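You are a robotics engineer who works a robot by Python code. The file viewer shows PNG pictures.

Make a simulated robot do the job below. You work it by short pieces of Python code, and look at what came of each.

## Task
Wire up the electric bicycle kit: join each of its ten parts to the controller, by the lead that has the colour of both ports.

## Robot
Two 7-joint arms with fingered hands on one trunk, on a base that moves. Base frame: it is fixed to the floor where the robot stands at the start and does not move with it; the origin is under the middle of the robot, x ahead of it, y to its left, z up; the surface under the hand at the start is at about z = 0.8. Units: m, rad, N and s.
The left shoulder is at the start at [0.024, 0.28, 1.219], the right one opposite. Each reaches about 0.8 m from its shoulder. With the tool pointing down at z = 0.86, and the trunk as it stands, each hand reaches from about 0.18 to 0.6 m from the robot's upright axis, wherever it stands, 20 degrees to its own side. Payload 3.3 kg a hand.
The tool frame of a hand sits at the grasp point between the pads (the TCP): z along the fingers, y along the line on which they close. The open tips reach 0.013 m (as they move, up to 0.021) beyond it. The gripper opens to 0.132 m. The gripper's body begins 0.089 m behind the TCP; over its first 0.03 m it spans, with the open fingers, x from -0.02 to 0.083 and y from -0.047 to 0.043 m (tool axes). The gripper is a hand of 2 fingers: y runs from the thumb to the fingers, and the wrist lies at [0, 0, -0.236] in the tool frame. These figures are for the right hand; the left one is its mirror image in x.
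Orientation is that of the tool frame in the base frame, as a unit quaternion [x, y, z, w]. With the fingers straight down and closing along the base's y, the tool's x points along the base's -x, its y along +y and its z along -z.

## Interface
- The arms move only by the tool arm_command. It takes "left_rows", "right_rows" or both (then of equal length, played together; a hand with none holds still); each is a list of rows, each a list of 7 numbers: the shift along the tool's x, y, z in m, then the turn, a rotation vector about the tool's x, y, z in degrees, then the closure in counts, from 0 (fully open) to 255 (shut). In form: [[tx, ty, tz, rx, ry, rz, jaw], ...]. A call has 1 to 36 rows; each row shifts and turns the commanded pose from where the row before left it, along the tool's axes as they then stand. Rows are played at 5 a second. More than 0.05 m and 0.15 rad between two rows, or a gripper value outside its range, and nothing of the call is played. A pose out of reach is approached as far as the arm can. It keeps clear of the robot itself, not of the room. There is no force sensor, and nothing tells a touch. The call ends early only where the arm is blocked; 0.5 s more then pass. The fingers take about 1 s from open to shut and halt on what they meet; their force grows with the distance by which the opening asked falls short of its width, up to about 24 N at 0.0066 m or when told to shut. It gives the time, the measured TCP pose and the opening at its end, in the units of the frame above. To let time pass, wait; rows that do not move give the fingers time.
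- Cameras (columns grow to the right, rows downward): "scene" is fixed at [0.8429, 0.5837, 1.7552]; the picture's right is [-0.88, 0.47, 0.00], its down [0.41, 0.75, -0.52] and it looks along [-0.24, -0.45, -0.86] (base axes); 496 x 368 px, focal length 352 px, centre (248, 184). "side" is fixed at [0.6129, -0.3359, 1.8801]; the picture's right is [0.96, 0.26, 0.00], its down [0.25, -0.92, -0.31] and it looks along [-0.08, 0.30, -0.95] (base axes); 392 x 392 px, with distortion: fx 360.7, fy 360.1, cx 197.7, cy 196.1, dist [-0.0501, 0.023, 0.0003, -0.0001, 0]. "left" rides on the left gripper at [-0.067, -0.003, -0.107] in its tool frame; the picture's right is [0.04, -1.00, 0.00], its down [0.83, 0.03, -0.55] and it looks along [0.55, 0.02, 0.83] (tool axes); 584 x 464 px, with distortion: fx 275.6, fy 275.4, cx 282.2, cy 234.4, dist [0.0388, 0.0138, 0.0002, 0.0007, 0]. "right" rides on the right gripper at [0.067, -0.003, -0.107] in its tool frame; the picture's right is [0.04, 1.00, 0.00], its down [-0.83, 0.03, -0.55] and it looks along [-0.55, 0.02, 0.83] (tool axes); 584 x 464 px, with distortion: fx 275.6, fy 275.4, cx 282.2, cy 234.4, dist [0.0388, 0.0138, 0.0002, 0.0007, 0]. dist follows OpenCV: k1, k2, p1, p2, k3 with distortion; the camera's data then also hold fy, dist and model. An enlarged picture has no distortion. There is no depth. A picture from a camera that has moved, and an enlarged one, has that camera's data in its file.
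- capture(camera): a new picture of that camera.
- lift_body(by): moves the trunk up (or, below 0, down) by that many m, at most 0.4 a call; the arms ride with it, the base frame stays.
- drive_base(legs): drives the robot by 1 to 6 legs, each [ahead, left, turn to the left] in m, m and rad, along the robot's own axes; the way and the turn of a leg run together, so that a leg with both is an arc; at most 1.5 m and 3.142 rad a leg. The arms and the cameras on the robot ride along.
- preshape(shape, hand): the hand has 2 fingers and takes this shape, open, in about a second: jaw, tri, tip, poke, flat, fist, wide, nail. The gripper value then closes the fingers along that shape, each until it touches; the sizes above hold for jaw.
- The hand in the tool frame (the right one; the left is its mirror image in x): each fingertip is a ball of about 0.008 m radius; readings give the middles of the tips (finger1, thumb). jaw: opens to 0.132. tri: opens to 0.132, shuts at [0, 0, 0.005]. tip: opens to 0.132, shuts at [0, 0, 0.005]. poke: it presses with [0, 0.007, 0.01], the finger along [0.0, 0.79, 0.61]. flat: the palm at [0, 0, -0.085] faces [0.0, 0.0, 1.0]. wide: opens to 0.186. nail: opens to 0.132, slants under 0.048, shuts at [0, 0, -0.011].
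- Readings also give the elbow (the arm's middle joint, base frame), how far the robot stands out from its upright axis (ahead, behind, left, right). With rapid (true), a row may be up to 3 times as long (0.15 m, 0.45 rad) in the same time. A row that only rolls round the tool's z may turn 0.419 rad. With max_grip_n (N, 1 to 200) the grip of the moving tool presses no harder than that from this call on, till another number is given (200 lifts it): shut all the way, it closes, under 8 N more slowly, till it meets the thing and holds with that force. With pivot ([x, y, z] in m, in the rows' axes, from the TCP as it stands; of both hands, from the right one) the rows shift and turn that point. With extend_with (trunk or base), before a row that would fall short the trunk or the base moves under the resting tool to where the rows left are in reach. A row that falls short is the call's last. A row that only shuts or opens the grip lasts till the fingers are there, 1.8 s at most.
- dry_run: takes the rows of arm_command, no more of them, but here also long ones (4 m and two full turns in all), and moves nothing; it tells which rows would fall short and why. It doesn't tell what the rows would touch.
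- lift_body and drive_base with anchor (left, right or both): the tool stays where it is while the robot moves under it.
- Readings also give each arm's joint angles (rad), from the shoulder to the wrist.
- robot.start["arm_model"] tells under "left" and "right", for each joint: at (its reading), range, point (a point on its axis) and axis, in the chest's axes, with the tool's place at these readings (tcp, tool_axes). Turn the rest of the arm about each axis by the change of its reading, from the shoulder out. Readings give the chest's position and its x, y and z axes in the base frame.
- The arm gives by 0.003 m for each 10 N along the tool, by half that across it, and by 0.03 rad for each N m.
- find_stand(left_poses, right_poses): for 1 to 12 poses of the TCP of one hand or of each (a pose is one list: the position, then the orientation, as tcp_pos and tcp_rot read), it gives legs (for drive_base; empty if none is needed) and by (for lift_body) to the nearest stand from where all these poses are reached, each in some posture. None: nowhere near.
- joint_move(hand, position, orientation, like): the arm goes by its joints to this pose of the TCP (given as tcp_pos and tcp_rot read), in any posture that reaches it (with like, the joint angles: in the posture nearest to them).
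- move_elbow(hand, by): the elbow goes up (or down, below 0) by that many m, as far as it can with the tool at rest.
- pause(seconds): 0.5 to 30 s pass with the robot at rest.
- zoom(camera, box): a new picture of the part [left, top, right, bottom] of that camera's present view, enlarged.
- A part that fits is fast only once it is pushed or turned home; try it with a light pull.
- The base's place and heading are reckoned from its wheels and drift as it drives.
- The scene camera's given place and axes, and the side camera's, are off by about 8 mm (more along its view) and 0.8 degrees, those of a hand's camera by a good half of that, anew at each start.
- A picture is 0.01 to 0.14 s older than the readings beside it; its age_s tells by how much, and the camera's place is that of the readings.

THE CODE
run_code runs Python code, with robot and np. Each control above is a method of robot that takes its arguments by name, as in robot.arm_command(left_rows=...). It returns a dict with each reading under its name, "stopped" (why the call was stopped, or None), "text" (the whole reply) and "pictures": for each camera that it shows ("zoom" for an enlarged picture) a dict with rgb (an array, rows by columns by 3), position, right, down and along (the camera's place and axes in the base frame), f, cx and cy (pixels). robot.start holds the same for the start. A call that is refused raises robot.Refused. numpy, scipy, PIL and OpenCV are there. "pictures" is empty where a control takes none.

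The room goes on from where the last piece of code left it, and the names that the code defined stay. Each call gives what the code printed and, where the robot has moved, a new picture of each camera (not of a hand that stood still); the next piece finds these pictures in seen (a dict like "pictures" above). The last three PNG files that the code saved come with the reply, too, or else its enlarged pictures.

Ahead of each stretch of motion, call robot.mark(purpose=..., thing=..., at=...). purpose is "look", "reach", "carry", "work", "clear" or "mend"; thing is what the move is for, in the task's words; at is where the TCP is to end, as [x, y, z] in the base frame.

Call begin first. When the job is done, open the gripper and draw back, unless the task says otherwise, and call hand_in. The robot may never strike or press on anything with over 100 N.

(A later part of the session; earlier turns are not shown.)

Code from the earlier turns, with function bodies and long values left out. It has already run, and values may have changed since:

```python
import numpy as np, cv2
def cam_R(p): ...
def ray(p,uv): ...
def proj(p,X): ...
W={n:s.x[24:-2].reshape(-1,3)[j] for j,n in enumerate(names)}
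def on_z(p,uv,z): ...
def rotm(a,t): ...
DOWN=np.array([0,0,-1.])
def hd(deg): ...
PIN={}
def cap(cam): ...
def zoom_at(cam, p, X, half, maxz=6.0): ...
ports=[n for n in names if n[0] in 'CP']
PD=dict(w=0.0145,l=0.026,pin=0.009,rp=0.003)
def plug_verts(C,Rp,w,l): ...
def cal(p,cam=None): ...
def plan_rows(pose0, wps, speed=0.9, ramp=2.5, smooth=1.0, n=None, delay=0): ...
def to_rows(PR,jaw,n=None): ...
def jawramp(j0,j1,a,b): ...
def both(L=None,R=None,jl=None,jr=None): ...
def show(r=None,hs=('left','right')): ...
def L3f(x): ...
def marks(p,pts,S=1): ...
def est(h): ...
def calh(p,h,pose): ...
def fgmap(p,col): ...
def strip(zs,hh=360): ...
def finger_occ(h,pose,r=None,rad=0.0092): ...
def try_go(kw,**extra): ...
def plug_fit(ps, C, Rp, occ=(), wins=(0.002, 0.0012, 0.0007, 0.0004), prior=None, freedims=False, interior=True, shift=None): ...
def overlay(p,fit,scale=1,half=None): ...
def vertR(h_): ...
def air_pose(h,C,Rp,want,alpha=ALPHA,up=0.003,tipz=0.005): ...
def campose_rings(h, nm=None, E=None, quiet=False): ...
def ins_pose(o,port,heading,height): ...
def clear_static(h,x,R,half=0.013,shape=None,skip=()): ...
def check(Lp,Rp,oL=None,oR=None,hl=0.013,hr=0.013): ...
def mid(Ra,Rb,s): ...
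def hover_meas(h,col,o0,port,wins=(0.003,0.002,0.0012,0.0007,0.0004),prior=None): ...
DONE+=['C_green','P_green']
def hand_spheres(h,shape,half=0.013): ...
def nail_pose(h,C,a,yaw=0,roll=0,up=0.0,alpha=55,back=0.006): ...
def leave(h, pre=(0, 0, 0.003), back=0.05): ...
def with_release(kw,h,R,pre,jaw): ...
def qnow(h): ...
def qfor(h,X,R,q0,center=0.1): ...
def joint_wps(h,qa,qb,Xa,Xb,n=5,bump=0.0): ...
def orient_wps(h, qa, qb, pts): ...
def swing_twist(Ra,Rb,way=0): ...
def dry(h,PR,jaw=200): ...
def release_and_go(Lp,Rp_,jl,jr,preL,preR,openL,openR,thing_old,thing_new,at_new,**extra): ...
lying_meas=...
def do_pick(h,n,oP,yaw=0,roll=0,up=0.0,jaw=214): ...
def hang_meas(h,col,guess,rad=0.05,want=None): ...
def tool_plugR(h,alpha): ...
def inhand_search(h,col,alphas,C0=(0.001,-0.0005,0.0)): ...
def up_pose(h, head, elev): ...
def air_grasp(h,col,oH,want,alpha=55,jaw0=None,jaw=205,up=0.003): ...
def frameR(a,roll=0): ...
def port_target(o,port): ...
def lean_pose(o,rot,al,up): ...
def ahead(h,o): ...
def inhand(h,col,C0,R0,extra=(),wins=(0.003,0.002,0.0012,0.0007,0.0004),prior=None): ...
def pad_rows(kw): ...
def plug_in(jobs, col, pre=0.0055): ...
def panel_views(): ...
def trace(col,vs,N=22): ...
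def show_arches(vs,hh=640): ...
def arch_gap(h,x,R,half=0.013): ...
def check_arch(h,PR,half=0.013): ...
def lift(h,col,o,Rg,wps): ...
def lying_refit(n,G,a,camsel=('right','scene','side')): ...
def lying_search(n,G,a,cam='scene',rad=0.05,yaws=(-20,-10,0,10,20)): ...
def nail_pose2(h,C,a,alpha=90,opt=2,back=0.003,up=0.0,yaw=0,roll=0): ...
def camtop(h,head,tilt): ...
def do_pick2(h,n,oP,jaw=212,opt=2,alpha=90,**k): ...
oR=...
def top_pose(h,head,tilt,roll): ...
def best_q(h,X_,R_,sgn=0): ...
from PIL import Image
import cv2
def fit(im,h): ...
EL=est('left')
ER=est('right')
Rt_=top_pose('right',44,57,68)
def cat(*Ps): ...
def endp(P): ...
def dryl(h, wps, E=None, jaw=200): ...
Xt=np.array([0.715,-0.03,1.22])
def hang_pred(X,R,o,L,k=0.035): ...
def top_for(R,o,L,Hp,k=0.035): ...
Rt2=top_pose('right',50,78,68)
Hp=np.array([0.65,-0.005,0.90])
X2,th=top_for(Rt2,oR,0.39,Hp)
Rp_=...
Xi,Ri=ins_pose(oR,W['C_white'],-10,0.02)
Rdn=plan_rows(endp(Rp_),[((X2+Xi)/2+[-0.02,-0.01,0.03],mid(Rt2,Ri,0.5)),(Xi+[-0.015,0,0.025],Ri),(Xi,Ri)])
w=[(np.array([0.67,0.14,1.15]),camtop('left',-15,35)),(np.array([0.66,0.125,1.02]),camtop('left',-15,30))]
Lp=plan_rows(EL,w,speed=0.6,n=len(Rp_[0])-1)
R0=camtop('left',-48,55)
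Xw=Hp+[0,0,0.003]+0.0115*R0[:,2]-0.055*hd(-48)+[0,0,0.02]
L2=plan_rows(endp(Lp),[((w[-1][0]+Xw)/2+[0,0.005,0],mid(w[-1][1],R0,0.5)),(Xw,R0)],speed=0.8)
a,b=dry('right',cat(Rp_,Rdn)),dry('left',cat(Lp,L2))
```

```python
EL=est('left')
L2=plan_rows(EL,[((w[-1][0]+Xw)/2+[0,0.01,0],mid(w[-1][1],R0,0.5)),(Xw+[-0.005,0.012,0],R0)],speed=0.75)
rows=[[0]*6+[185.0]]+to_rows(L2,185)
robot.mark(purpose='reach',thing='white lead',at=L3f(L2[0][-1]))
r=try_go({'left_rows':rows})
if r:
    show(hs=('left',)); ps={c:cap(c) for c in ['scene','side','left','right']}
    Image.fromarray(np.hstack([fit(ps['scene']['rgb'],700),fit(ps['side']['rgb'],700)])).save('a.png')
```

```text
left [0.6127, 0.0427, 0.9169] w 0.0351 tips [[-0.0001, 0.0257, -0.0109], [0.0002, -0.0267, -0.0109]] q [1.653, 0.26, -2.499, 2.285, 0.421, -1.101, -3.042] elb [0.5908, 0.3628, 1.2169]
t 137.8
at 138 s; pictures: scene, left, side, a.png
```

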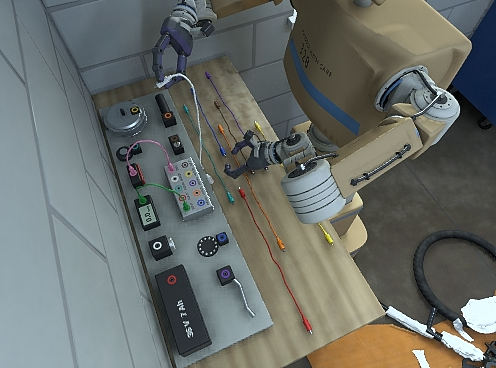

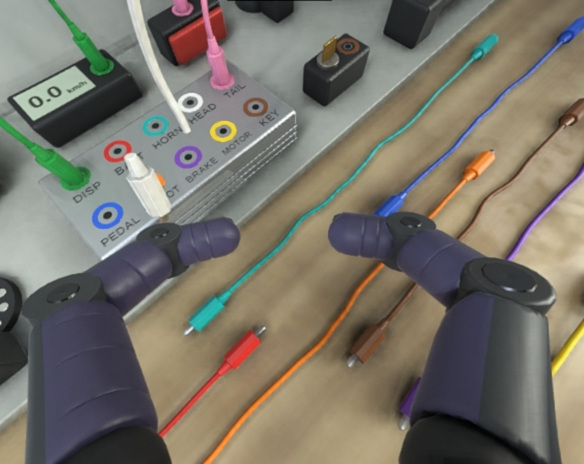

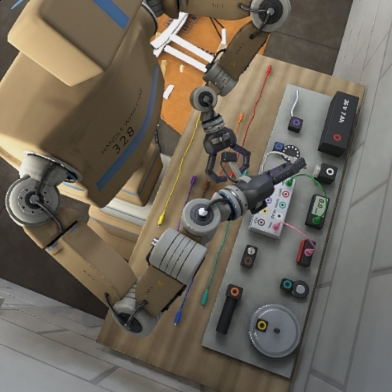

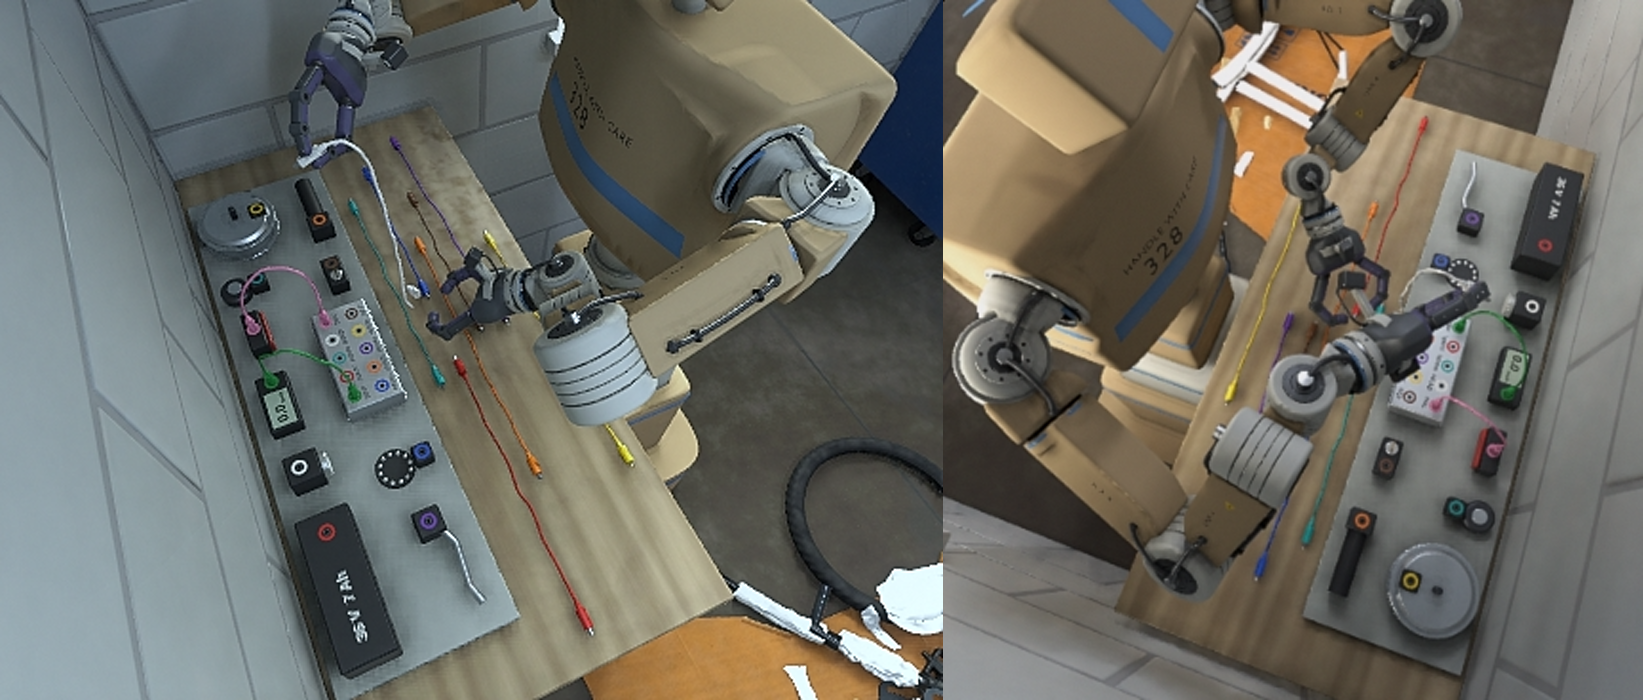

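```python
ims=[cap('left')['rgb']]
last=robot.pause(seconds=1.5)
for i in range(3): ims.append(cap('left')['rgb'])
show(hs=('left',))
Image.fromarray(np.vstack([np.hstack(ims[:2]),np.hstack(ims[2:])])).save('a.png')
```

```text
left [0.6138, 0.0419, 0.917] w 0.0351 tips [[-0.0001, 0.0257, -0.0109], [0.0002, -0.0267, -0.0109]] q [1.653, 0.26, -2.498, 2.281, 0.422, -1.1, -3.044] elb [0.5908, 0.3628, 1.2169]
t 144.0
at 144 s; pictures: scene, side, a.png
```

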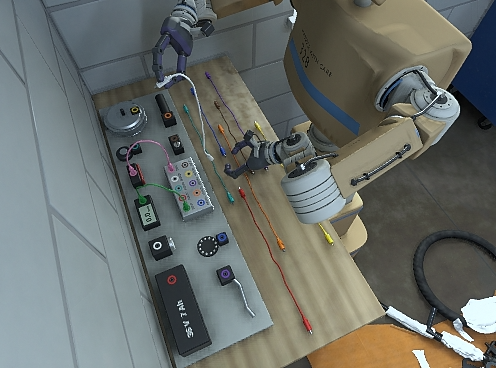

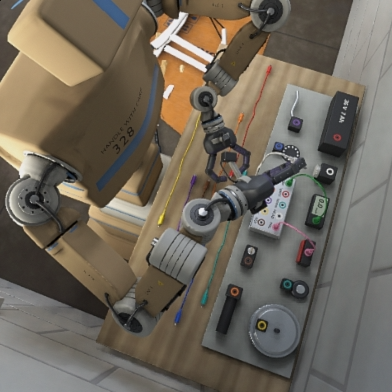

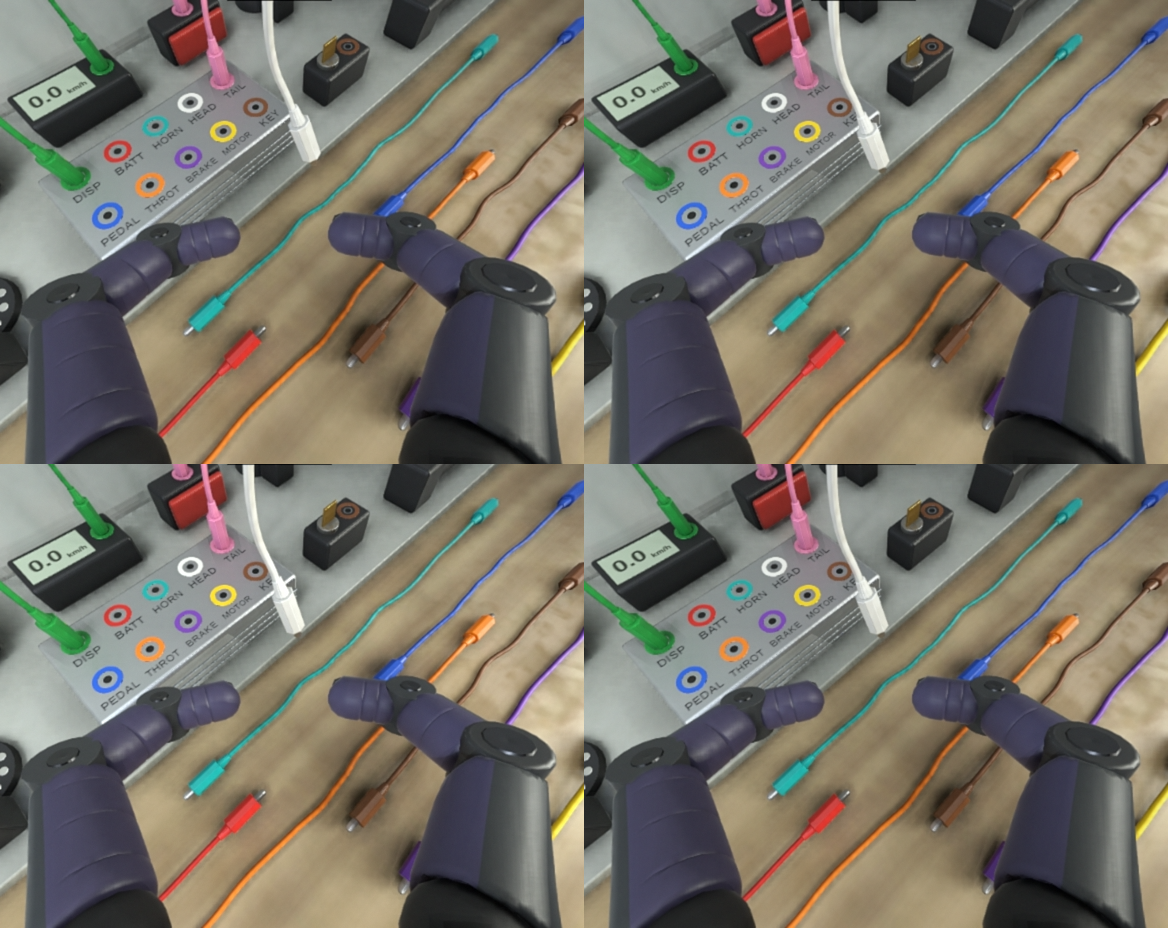

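```python
r=robot.capture(camera='left'); print({k:v for k,v in r.items() if k in('t','time')}, r['text'][:200])
p=calh(cap('left'),'left',est('left'))
g=on_z(p,(292,150),0.905); print(g)
oH=hang_meas('left','white',g,0.03)
Image.fromarray(strip([p['rgb'],oH['im']],464) if False else np.hstack([fit(p['rgb'],464),fit(oH['im'],464)])).save('a.png')
```

```text
{} taken
[0.644 0.002 0.905]
hanging white score 0.4 [ 0.651 -0.001  0.911] vs guess [ 7. -2.  6.] tilt [ 3.1 -6.3] flat 39 36 68
at 144 s; pictures: a.png
```

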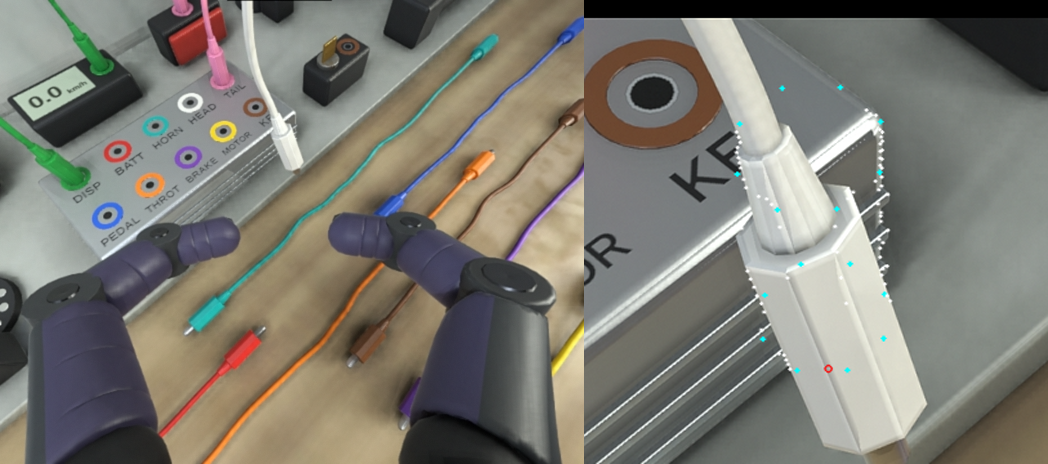

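```python
def hang_meas(h,col,guess,rad=0.05,want=None):
    E=est(h); p=calh(cap(h),h,E); z=fgmap(calh(zoom_at(h,p,guess,rad+0.02),h,E),col)
    F=z['F']; cands=[]; cp=np.array(z['position']); Rc_=cam_R(z); v=(guess-cp)/np.linalg.norm(guess-cp)
    fw=np.r_[v[:2],0]; fw/=np.linalg.norm(fw); sd=np.cross(fw,DOWN)
    for tl in (-30,-15,0,15,30):
      Rv=rotm(fw,np.radians(tl))
      for dist in np.linalg.norm(guess-cp)*np.array([0.82,0.9,1.0,1.1,1.2]):
        X0=cp+v*dist; uv=proj(z,plug_verts(X0,Rv@vertR(10),PD['w'],PD['l'])); c=proj(z,X0)
        sc=z['f']/((X0-cp)@Rc_[:,2]); k=int(sc*0.026); m=np.zeros((2*k+1,2*k+1),np.uint8)
        cv2.fillConvexPoly(m,cv2.convexHull((uv-c+k).astype(np.int32)),1); dd=int(sc*0.003)*2+1
        o_=cv2.dilate(m,np.ones((dd,dd),np.uint8))-m; K=m/m.sum()-o_/o_.sum()
        S=cv2.filter2D(F,-1,K.astype(np.float32),borderType=cv2.BORDER_CONSTANT); i,j=np.unravel_index(S.argmax(),S.shape)
        o0,d0=ray(z,(j,i)); cands.append((S[i,j],o0+d0*dist,Rv))
    best=max(cands,key=lambda c:c[0])
    X=best[1]; z=fgmap(calh(zoom_at(h,p,X,0.022),h,E),col); bo=None
    for tf in (0,-15,15):
      for rl in(0,15,30):
        o=plug_fit([z],X,rotm(sd,np.radians(tf))@best[2]@vertR(rl),occ=finger_occ(h,E),wins=(0.003,0.002,0.0012,0.0007,0.0004),prior=np.array([0.015,0.015,0.015,0.25,0.25,0.3]))
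        if bo is None or o['inl']>bo['inl']: bo=o
    o=bo; o['E']=E; o['z']=z; o['im']=overlay(z,o,1.2)
    print('hanging',col,'score',round(float(best[0]),2),np.round(o['C'],4),'vs guess',np.round((o['C']-guess)*1000),'tilt',np.round(np.degrees(o['R'][:2,2]),1),'flat',round(np.degrees(np.arctan2(o['R'][1,1],o['R'][0,1]))%45),o['inl'],o['n'],'sd',np.round(o['sd']*1000,1))
    return o
oH=hang_meas('left','white',g,0.03)
zs=cal(zoom_at('scene',cal(cap('scene'),'scene'),oH['C'],0.04),'scene')
Image.fromarray(np.hstack([fit(oH['im'],464),fit(marks(zs,plug_verts(oH['C'],oH['R'],PD['w'],PD['l'])),464)])).save('a.png')
for want in (-30,-50,-70):
    Xa,Ra,da=air_pose('left',oH['C'],oH['R'],want,55,0.003,-0.0115); print(want,np.round(da,2),round(np.degrees(np.arctan2(da[1],da[0]))),L3f(Xa),dryl('left',[(Xa-0.028*da+[0,0,0.006],Ra),(Xa,Ra)]),best_q('left',Xa,Ra,-1))
```

```text
hanging white score 0.65 [ 0.653 -0.005  0.893] vs guess [  9.  -7. -12.] tilt [-19.6  -2.9] flat 9 117 125 sd [0.3 0.1 0.5 3.3 6.4 8.1]
Traceback (most recent call last):
  File "code108", line 25, in <module>
    Image.fromarray(np.hstack([fit(oH['im'],464),fit(marks(zs,plug_verts(oH['C'],oH['R'],PD['w'],PD['l'])),464)])).save('a.png')
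                                                     ~~~~~^^^^^^^^^^^^^^^^^^^^^^^^^^^^^^^^^^^^^^^^^^^^^^^^
  File "code25", line 32, in marks
    for X,rad in pts:
        ^^^^^
ValueError: too many values to unpack (expected 2)
at 144 s; pictures: 1132_zoom.png, 1133_zoom.png, 1135_zoom.png
```

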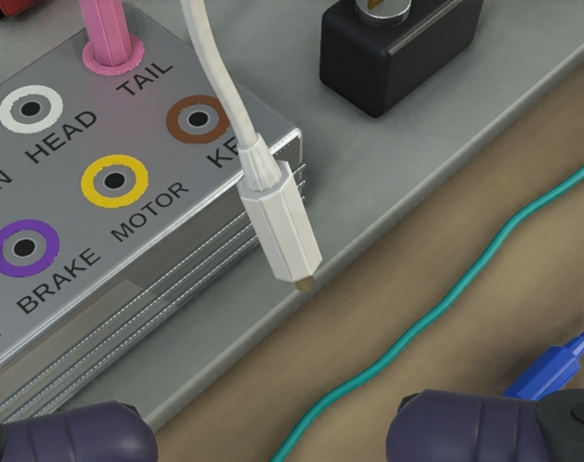

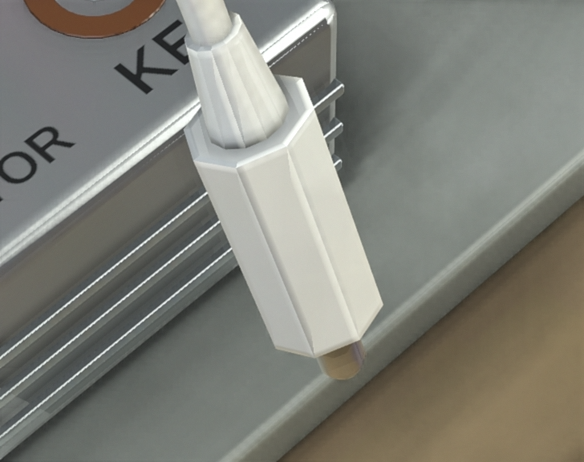

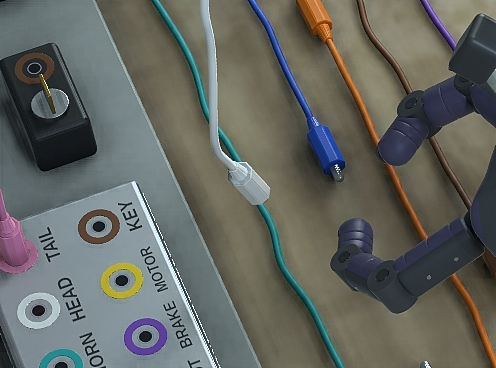

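```python
for want in (-30,-50,-80):
    Xa,Ra,da=air_pose('left',oH['C'],oH['R'],want,55,0.003,-0.0115); print(want,np.round(da,2),round(np.degrees(np.arctan2(da[1],da[0]))),L3f(Xa),np.round(Ra[:,2],2),dryl('left',[(Xa-0.028*da+[0,0,0.006],Ra),(Xa,Ra)]),best_q('left',Xa,Ra,-1),best_q('left',Xa,Ra,1),clear_static('left',Xa,Ra,0.02))
Image.fromarray(oH['im']).save('a.png')
```

```text
-30 [ 0.76 -0.6  -0.25] -38 [0.6592, -0.011, 0.8875] [ 0.43 -0.52 -0.74] ok (array([ 1.39,  0.23, -1.76,  1.88, -0.76, -0.74, -2.25]), np.float64(0.63), array([0.59, 0.35, 1.16])) (array([ 0.29, -0.21, -0.34,  1.84, -1.11, -1.36,  2.67]), np.float64(0.19), array([0.4 , 0.25, 0.95])) (np.float64(0.03892498052931096), 'ctrl')
-50 [ 0.76 -0.6  -0.25] -38 [0.6592, -0.011, 0.8875] [ 0.43 -0.52 -0.74] ok (array([ 1.37,  0.24, -1.73,  1.88, -0.78, -0.75, -2.26]), np.float64(0.64), array([0.59, 0.35, 1.15])) (array([ 0.28, -0.22, -0.34,  1.84, -1.09, -1.37,  2.65]), np.float64(0.18), array([0.4 , 0.25, 0.95])) (np.float64(0.03892498052931096), 'ctrl')
-80 [ 0.15 -0.99 -0.  ] -81 [0.6535, -0.0147, 0.8898] [-0.07 -0.84 -0.54] ok (array([ 1.6 ,  0.27, -2.4 ,  1.53,  0.25,  0.27, -2.84]), np.float64(0.16), array([0.6 , 0.37, 1.2 ])) (array([ 0.84,  0.31, -0.88,  1.4 , -1.08, -0.02,  2.62]), np.float64(0.38), array([0.53, 0.38, 1.04])) (np.float64(0.025719440902812273), 'ctrl')
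at 144 s; pictures: scene, side, a.png
```

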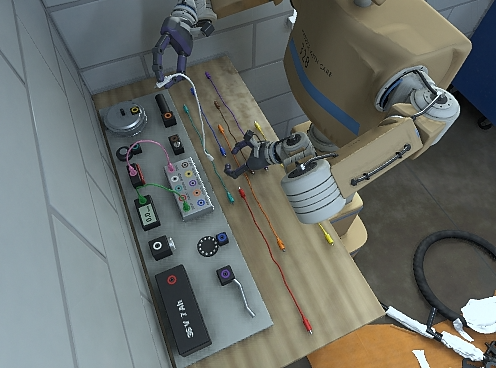

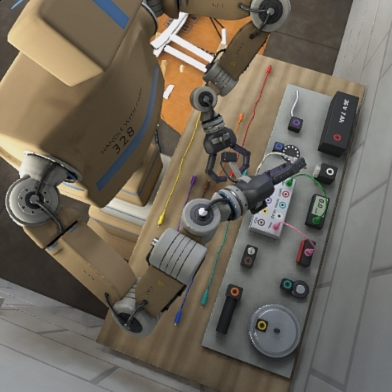

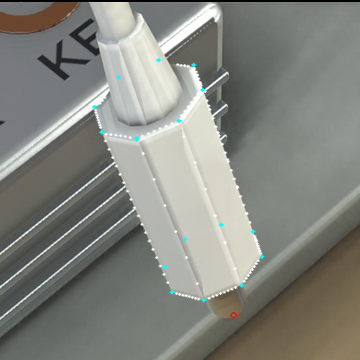

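```python
oL=air_grasp('left','white',oH,-38,55)
if oL: Image.fromarray(oL['im']).save('a.png'); print(oL['closed']); show()
```

```text
left in tool [  1.    2.9 -10.1] alpha 53.8 out 0.5 ahead/below [0.1 1.3] fit 106 106
heading -38 nudge [-1.5  2.9 -0.4]
width 0.0066 [[-0.0001, 0.0099, -0.0118], [-0.0001, -0.0131, -0.0134]]
left in tool [  3.   -0.8 -12.1] alpha 53.3 out -0.8 ahead/below [-1.4  2.7] fit 84 89
True
left [0.66, -0.0111, 0.8875] w 0.0066 tips [[-0.0001, 0.0099, -0.0118], [-0.0001, -0.0131, -0.0134]] q [1.691, 0.112, -2.126, 1.904, -0.513, -0.649, -2.016] elb [0.5933, 0.3132, 1.2303]
right [0.7232, -0.0171, 1.2189] w 0.0071 tips [[0.0, 0.011, 0.0053], [0.0001, -0.0109, 0.0039]] q [1.133, 0.414, -0.44, 2.061, -1.222, -0.431, 2.037] elb [0.4975, -0.3535, 1.1204]
t 148.9
at 149 s; pictures: scene, left, side, a.png
```

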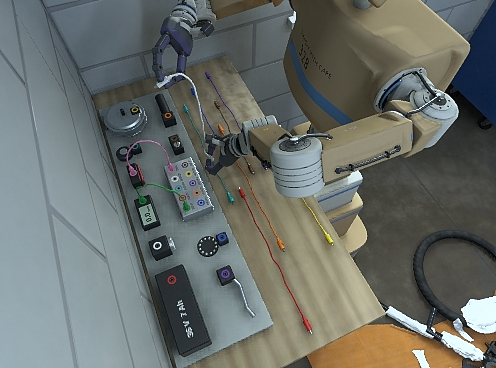

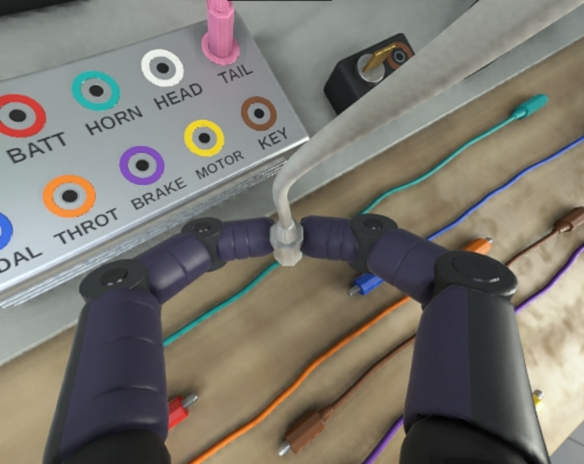

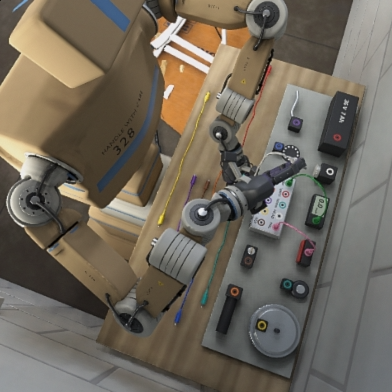

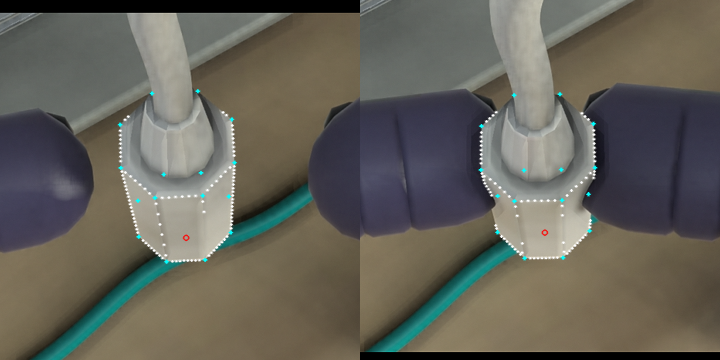

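```python
oR=inhand('right','white',oR['Ct'],oR['Rt'])
EL=est('left'); ER=est('right')
XiL,RiL=ins_pose(oL,W['P_white'],-10,0.02); XiR,RiR=ins_pose(oR,W['C_white'],-10,0.02)
Lp=plan_rows(EL,[(np.array([0.68,0.06,0.94]),mid(EL[1],RiL,0.3)),(np.array([0.76,0.19,0.96]),mid(EL[1],RiL,0.8)),(XiL+[-0.02,0.02,0.035],RiL),(XiL,RiL,0.5)],speed=0.8)
Rp_=plan_rows(ER,[((ER[0]+XiR)/2+[-0.02,-0.01,0.03],mid(ER[1],RiR,0.5)),(XiR+[-0.015,0,0.025],RiR),(XiR,RiR,0.5)],speed=0.85)
Lp=plan_rows(EL,[(np.array([0.68,0.06,0.94]),mid(EL[1],RiL,0.3)),(np.array([0.76,0.19,0.96]),mid(EL[1],RiL,0.8)),(XiL+[-0.02,0.02,0.035],RiL),(XiL,RiL,0.5)],speed=0.8,n=len(Rp_[0])-3)
check(Lp,Rp_,oL,oR); check_arch('left',Lp); check_arch('right',Rp_); print(dry('left',Lp),dry('right',Rp_)); print(robot.dry_run(**both(Lp,Rp_,255,255))['text'][:200])
for h,o,pt in(('left',oL,'P_white'),('right',oR,'C_white')):
    X_,R_=ins_pose(o,W[pt],-10,-0.01); print(h,clear_static(h,X_,R_),arch_gap(h,X_,R_),clear_static(h,X_,R_,0.02))
Image.fromarray(overlay(oR['z'],oR,1.2)).save('a.png')
```

```text
right in tool [-1.9  0.4  6.2] alpha 55.4 out 0.2 ahead/below [0.2 2.5] fit 58 58
rows 19 hands gap 103 17 L (36, 'head', 17) R (12, 'C_pink', 19) span [0.32 0.29 0.24 0.22 0.23 0.24 0.24 0.24 0.23 0.22]
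left arch gap 40 green 12 end 43
right arch gap 8 pink 19 end 8
ok right hand would fall short: row 17, 18, 19 (row 17: the arm would meet the other arm
every row is in reach
left fingertips at the last pose, as now bent (base frame): [[0.896, 0.175, 0.904], [0.891, 0.153, 0.905]]
right fingertips at the last pose, as now bent (base frame): [[0.769, -
left (np.float64(0.006480123003634881), 'head') (np.float64(0.040296578310702734), 'green') (np.float64(0.006383563777920827), 'head')
right (np.float64(0.003587310300396272), 'C_pink') (np.float64(0.011463537441016983), 'pink') (np.float64(-0.0011174822815782593), 'C_pink')
at 149 s; pictures: scene, side, a.png
```

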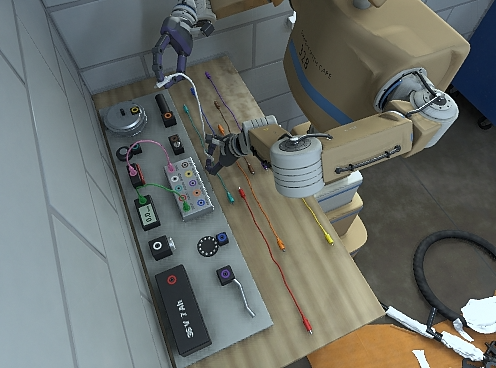

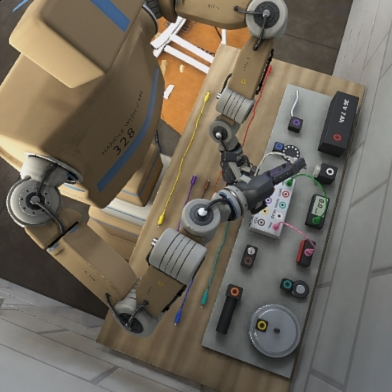

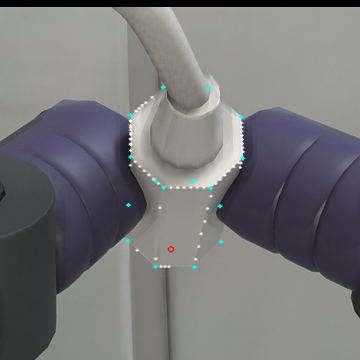

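```python
robot.mark(purpose='carry',thing='white lead',at=L3f(XiL))
r=try_go(both(Lp,Rp_,255,255))
if r:
    show(); hL=hover_meas('left','white',oL,'P_white'); hR=hover_meas('right','white',oR,'C_white')
    Image.fromarray(np.hstack([hL['im'],hR['im']])).save('a.png')
```

```text
left [0.9027, 0.1637, 0.8961] w 0.0066 tips [[-0.0001, 0.0099, -0.0118], [-0.0001, -0.0131, -0.0134]] q [1.595, 0.295, -2.166, 1.358, -0.422, -0.648, -2.306] elb [0.5934, 0.3679, 1.2028]
right [0.7672, -0.0109, 0.898] w 0.007 tips [[0.0, 0.011, 0.0053], [-0.0003, -0.0097, 0.004]] q [0.89, -0.066, -1.627, 1.379, 1.08, -1.461, 2.182] elb [0.4755, -0.1997, 1.0298]
t 154.0
P_white ring n 142 rms 0.023 s 1.0089 vs map [ 0.08 -0.08  1.35]
left in tool [  2.92  -0.8  -12.08] alpha 53.1 out -1.1 fit 76 81 sd [ 0.08  0.07  0.3   3.11  2.53 10.21] tilt [ 0.1 -0.6] tip-port [-1.16  2.22 18.55]
C_white ring n 191 rms 0.067 s 1.0129 vs map [0.21 0.75 2.  ]
right in tool [-0.55 -0.08  6.01] alpha 54.3 out -1.1 fit 66 70 sd [ 0.15  0.11  0.41  3.64  5.   11.75] tilt [1.6 1.2] tip-port [ 2.33  2.55 17.32]
at 154 s; pictures: scene, right, left, side, a.png
```

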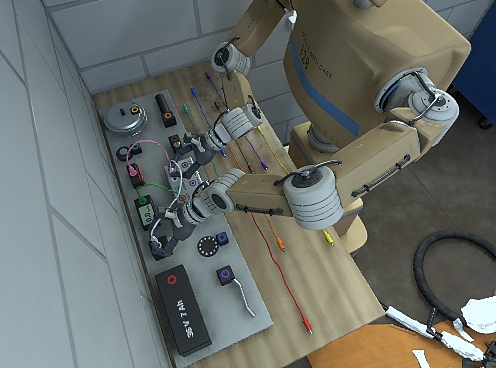

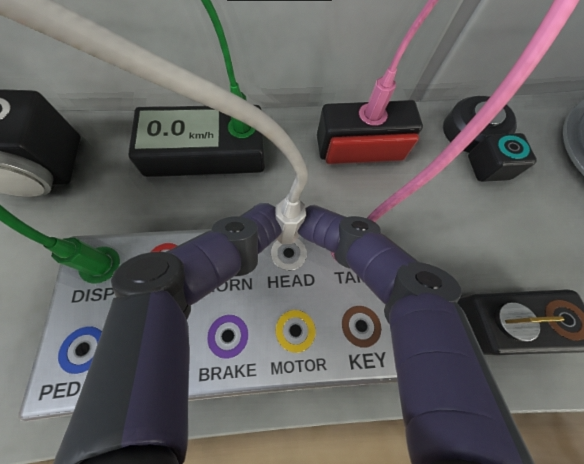

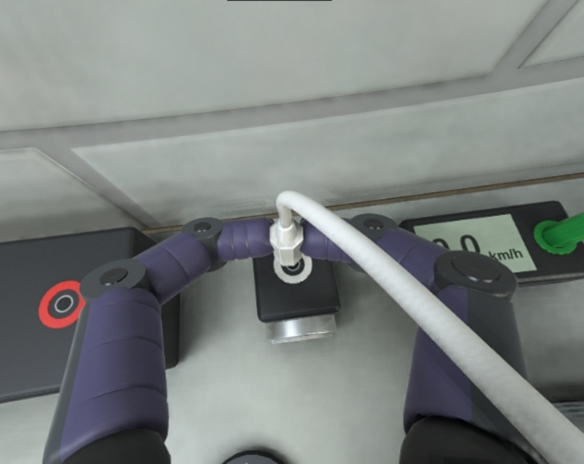

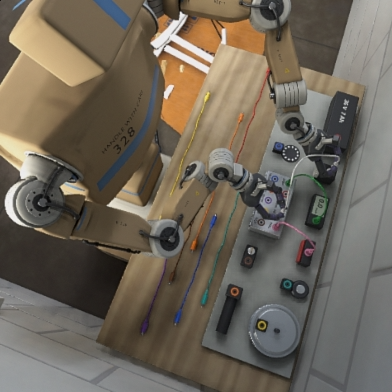

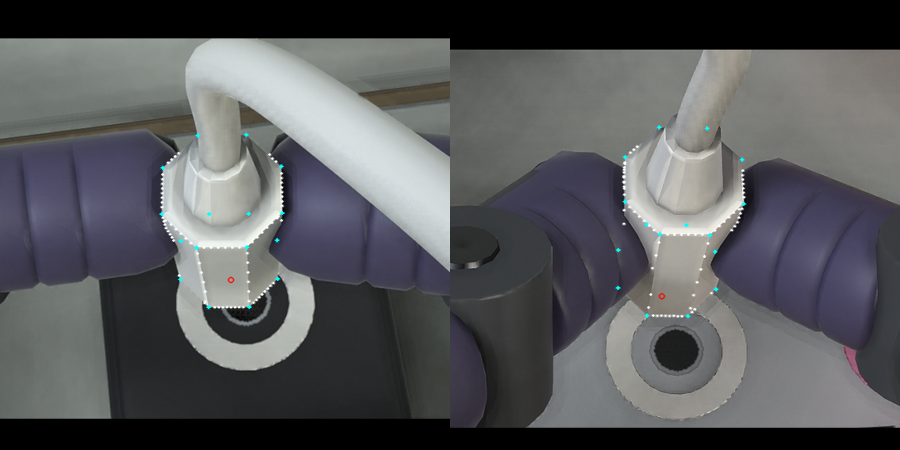

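```python
def port_by_rings(h,port,E):
    E2,ob=campose_rings(h,[p for p in ports if p not in DONE],quiet=True)
    return E[0]+E[1]@(E2[1].T@(W[port]-E2[0])),len(ob)
Pm,n=port_by_rings('right','C_white',hR['E']); print(np.round((Pm-W['C_white'])*1000,2),n,np.round((Pm-hR['port'])*1000,2))
for i in range(3):
    o=hover_meas('right','white',hR,'C_white',wins=(0.001,0.0007,0.0004))
Image.fromarray(fit(o['im'],700)).save('a.png')
```

```text
[0.73 0.61 0.28] 6 [ 0.52 -0.14 -1.72]
C_white ring n 190 rms 0.065 s 1.0129 vs map [0.21 0.75 2.  ]
right in tool [-0.51 -0.04  6.05] alpha 54.1 out -0.8 fit 57 60 sd [ 0.2   0.11  0.43  4.23 12.61 12.97] tilt [1.8 1. ] tip-port [ 2.44  2.39 17.32]
C_white ring n 191 rms 0.067 s 1.0129 vs map [0.21 0.76 2.01]
right in tool [-0.57 -0.07  6.09] alpha 54.3 out -1.0 fit 58 61 sd [ 0.15  0.11  0.42  4.12  6.91 12.27] tilt [1.7 1.2] tip-port [ 2.39  2.52 17.25]
C_white ring n 190 rms 0.065 s 1.0127 vs map [0.22 0.75 1.98]
right in tool [-0.56 -0.07  6.06] alpha 54.3 out -1.0 fit 64 67 sd [ 0.14  0.11  0.41  4.25  5.68 12.07] tilt [1.6 1.2] tip-port [ 2.35  2.51 17.3 ]
at 154 s; pictures: a.png
```

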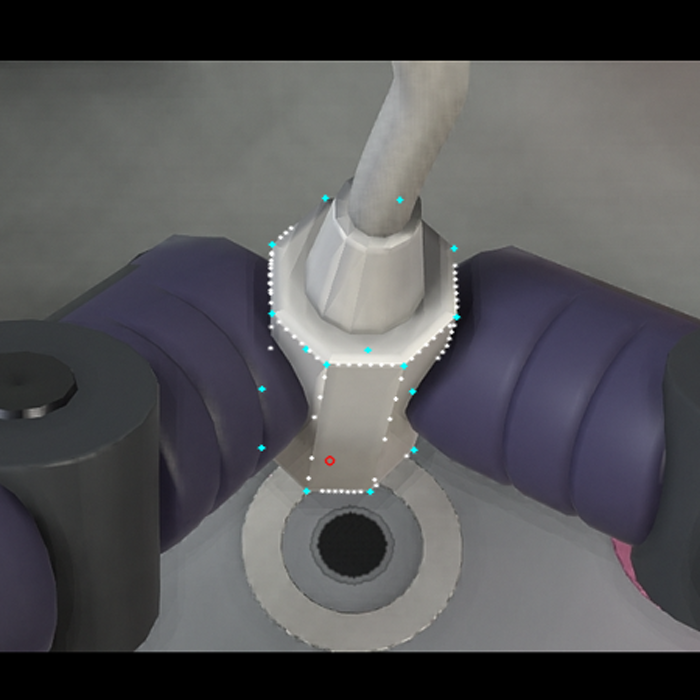

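```python
hR['port']=0.3*hR['port']+0.7*Pm; hR['ring']=dict(hR['ring'],rms=0.05)
ok=plug_in({'left':(hL,'P_white',-10),'right':(hR,'C_white',-10)},'white'); print(ok); show()
```

```text
left in tool [  2.9  -0.7 -12. ] alpha 54.5 out -0.0 ahead/below [-2.   2.5] fit 88 93
  entered? P_white off [0.3 0.8 1.7] slip 0.0 tilt [-1.  1.]
right in tool [-0.4 -0.1  5.9] alpha 54.7 out -1.0 ahead/below [0.9 1. ] fit 70 74
  entered? C_white off [-1.3 -0.1  0.6] slip 0.2 tilt [-0.5  0.1]
  moved left [-0.4  0.4 -8.9]
P_white gap mm 1.14 fit 85 90 rings 0 tilt [2.4 1. ]
  moved right [-0.1 -0.2 -7.3]
C_white gap mm 0.03 fit 67 70 rings 6 tilt [ 2.5 -0.8]
True
left [0.904, 0.1623, 0.8667] w 0.0074 tips [[-0.0001, 0.0099, -0.0118], [0.0003, -0.0128, -0.0133]] q [1.524, 0.253, -2.206, 1.267, -0.337, -0.639, -2.34] elb [0.5918, 0.3573, 1.1823]
right [0.7645, -0.0124, 0.8688] w 0.0073 tips [[0.0, 0.011, 0.0053], [-0.0003, -0.0097, 0.004]] q [0.794, -0.072, -1.552, 1.314, 1.002, -1.354, 2.175] elb [0.457, -0.1975, 1.0124]
t 156.8
at 157 s; pictures: scene, right, left, side, a.png
```

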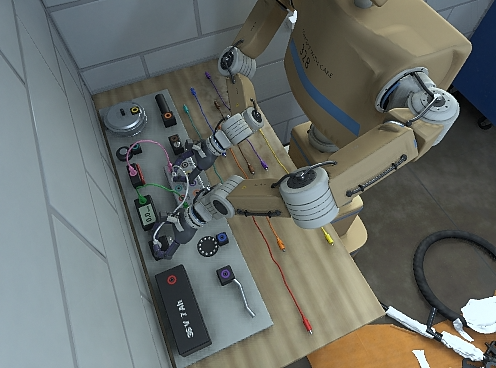

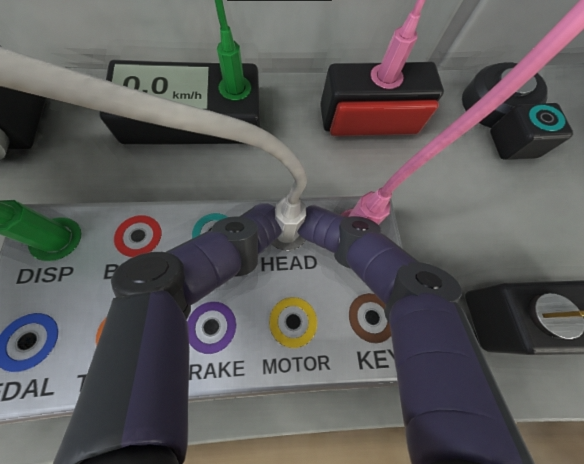

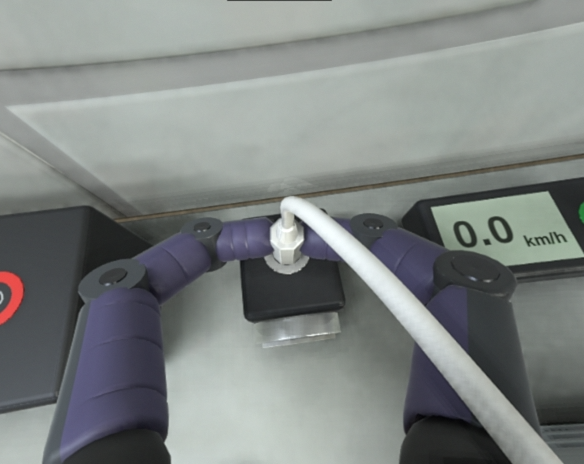

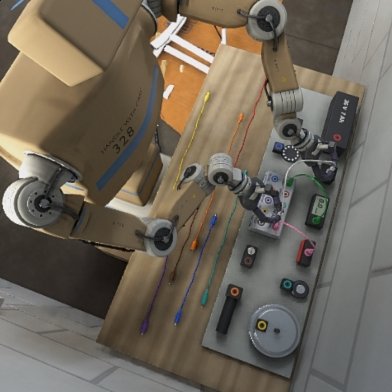

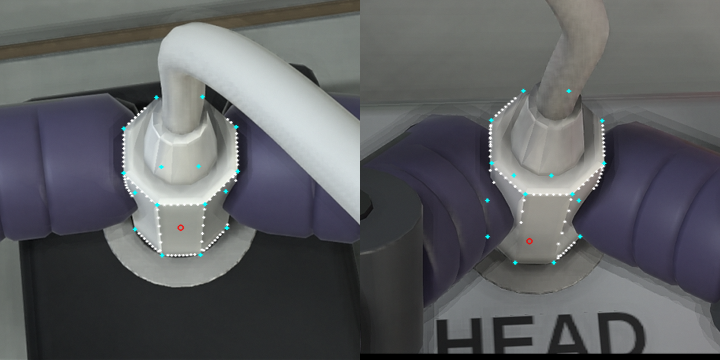

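```python
DONE+=['P_white','C_white']
oA=lying_search('A_red',W['A_red'],PIN['A_red']); oB=lying_search('B_red',W['B_red'],PIN['B_red'])
print(W['A_red'],PIN['A_red'])
Xp,Rg=nail_pose2('left',W['A_red'],PIN['A_red'],90,2); print(Xp,clear_static('left',Xp+[0,0,0.003],Rg,0.02),best_q('left',Xp,Rg,-1),best_q('left',Xp,Rg,1))
(EL,wl)=leave('left',back=0.06); (ER,wr)=leave('right',back=0.06)
EL=(EL[0]+[0.001,0,0.004],EL[1]); ER=(ER[0]+[0.001,0,0.004],ER[1])
Xh=Xp+[0,0,0.04]
f_,an,tw=swing_twist(EL[1],Rg); print(np.degrees([an,tw]))
Lp=plan_rows(EL,[wl,(np.array([0.76,0.27,0.95]),f_(0.3,0.3)),(np.array([0.67,0.45,0.92]),f_(0.8,0.8)),(Xh,Rg)])
XwR=np.array([0.563,0.045,0.915]); RwR=camtop('right',48,55)
Rp_=plan_rows(ER,[wr,(np.array([0.64,-0.01,0.92]),mid(ER[1],RwR,0.5)),(XwR,RwR)],speed=0.7)
check(Lp,Rp_,hl=0.017,hr=0.016); check_arch('left',Lp); check_arch('right',Rp_)
print(robot.dry_run(**both(Lp,Rp_,212,185))['text'][:250])
Image.fromarray(np.hstack([oA['im'],oB['im']])).save('a.png')
```

```text
A_red 0.87 [0.64  0.52  0.806] [0.08  0.997 0.001] 59 61
B_red 0.31 [0.611 0.203 0.806] [-0.139 -0.99  -0.001] 28 30
[0.64  0.52  0.806] [0.085 0.996 0.   ]
[0.64  0.517 0.8  ] (np.float64(0.005800000000000145), 'table') (array([ 1.62,  1.12, -2.13,  1.54, -1.04,  0.03, -1.15]), np.float64(0.43), array([0.47, 0.57, 1.21])) (array([ 1.54,  0.03,  2.01,  1.52,  1.13, -0.02,  0.02]), np.float64(0.34), array([0.6 , 0.34, 1.19]))
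[ 53.522 -96.344]
rows 19 hands gap 103 2 L (1, 'P_white', 1) R (1, 'C_white', 0) span 
left arch gap 30 green 3 end 408
right arch gap 10 pink 0 end 187
every row is in reach
left fingertips at the last pose, as now bent (base frame): [[0.627, 0.518, 0.846], [0.65, 0.516, 0.847]]
right fingertips at the last pose, as now bent (base frame): [[0.572, 0.039, 0.903], [0.556, 0.053, 0.904]]
at 157 s; pictures: scene, side, a.png
```

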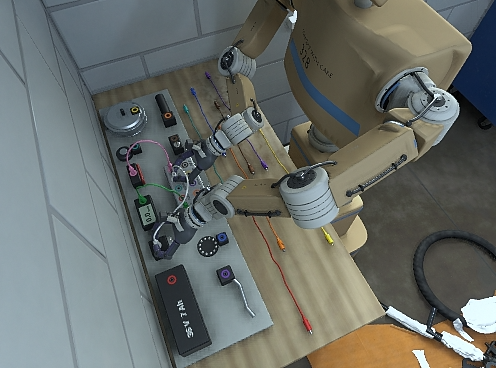

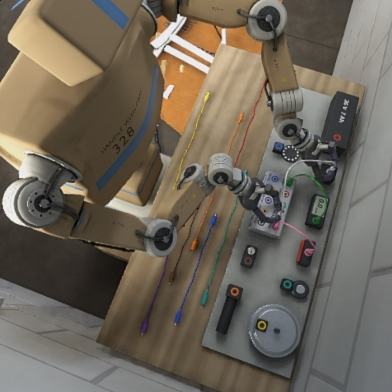

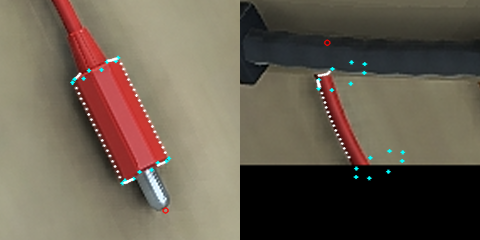

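```python
r=release_and_go(Lp,Rp_,208,jawramp(220,185,4,8),(0.001,0,0.004),(0.001,0,0.004),208,220,'white lead','red lead',Xh)
if r:
    show(); oP=lying_meas('left','A_red'); vs=panel_views(); trace('white',vs); trace('green',vs); trace('pink',vs)
    Image.fromarray(oP['im']).save('b.png'); im=show_arches(vs); (im if hasattr(im,'save') else Image.fromarray(im)).save('a.png')
```

```text
left [0.6385, 0.5186, 0.8362] w 0.0232 tips [[0.001, 0.0195, -0.0106], [-0.0008, -0.0217, -0.0114]] q [1.639, 1.182, -1.965, 1.59, -1.223, 0.009, -1.159] elb [0.4569, 0.5781, 1.2126]
right [0.5617, 0.0418, 0.9108] w 0.0366 tips [[0.0001, 0.0252, 0.0052], [0.0, -0.0275, 0.0042]] q [0.44, 0.456, -1.056, 2.314, -0.569, -1.065, 2.613] elb [0.3656, -0.3441, 0.9758]
t 163.3
A_red vs map [-0.31  1.15  0.  ] yaw -0.1 84 84
white cost 11 apex [0.758 0.085 0.976] quarter [0.755 0.026 0.955] mid [0.773 0.113 0.969] 3q [0.844 0.147 0.948]
green cost 3 apex [0.836 0.06  0.979] quarter [0.792 0.088 0.949] mid [0.846 0.053 0.977] 3q [0.877 0.019 0.936]
pink cost 3 apex [ 0.806 -0.081  0.984] quarter [ 0.767 -0.058  0.949] mid [ 0.818 -0.085  0.983] 3q [ 0.861 -0.098  0.944]
at 163 s; pictures: scene, right, left, side, b.png, a.png
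```

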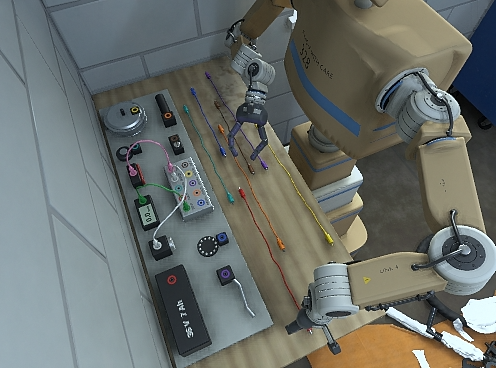

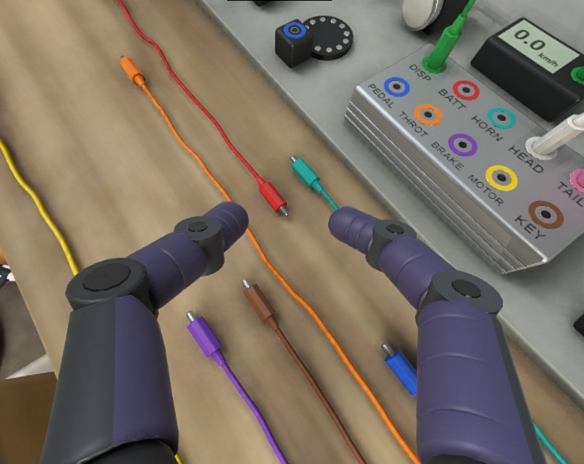

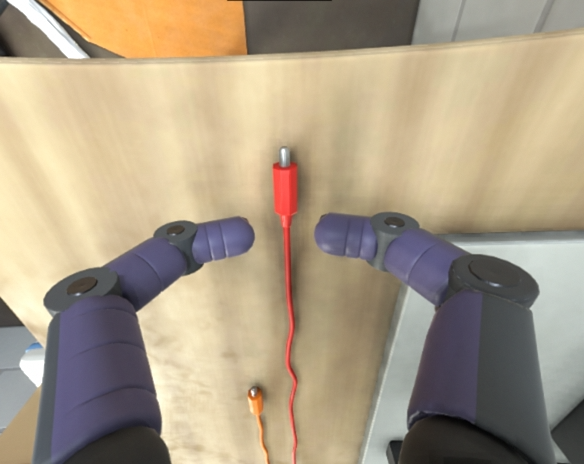

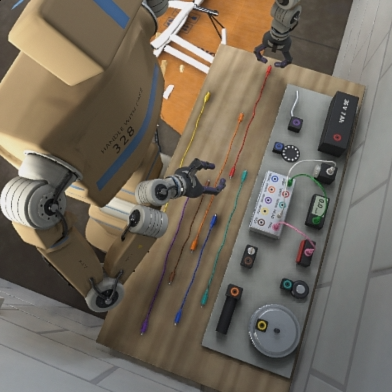

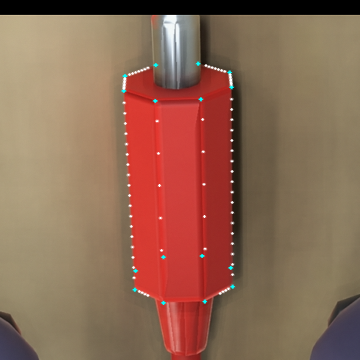

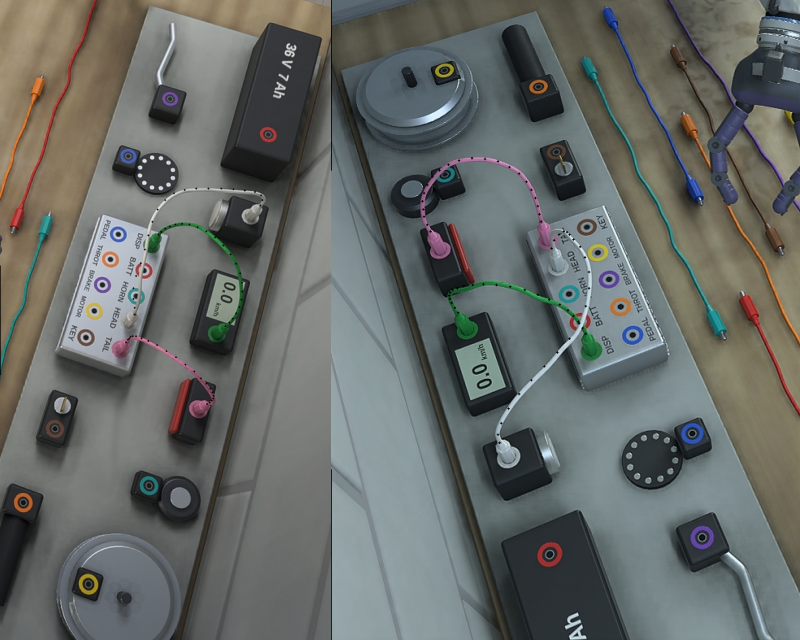

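```python
oL,Xp,Rg=do_pick2('left','A_red',oP,opt=2,up=-0.0005); Image.fromarray(oL['im']).save('a.png'); show(hs=('left',))
```

```text
pinch: width 0.0083 [[0.0, 0.0111, -0.011], [-0.0004, -0.013, -0.0119]] off [-0.4 -0.8  1.3]
left in tool [-2.7 -0.8 -6.4] alpha -90.2 out -0.1 ahead/below [5.1 2.5] fit 58 60
left [0.6389, 0.5176, 0.8007] w 0.0083 tips [[0.0, 0.0111, -0.011], [-0.0004, -0.013, -0.0119]] q [1.552, 1.14, -2.019, 1.527, -1.087, 0.0, -1.175] elb [0.4673, 0.571, 1.2035]
t 165.7
at 166 s; pictures: scene, left, side, a.png
```

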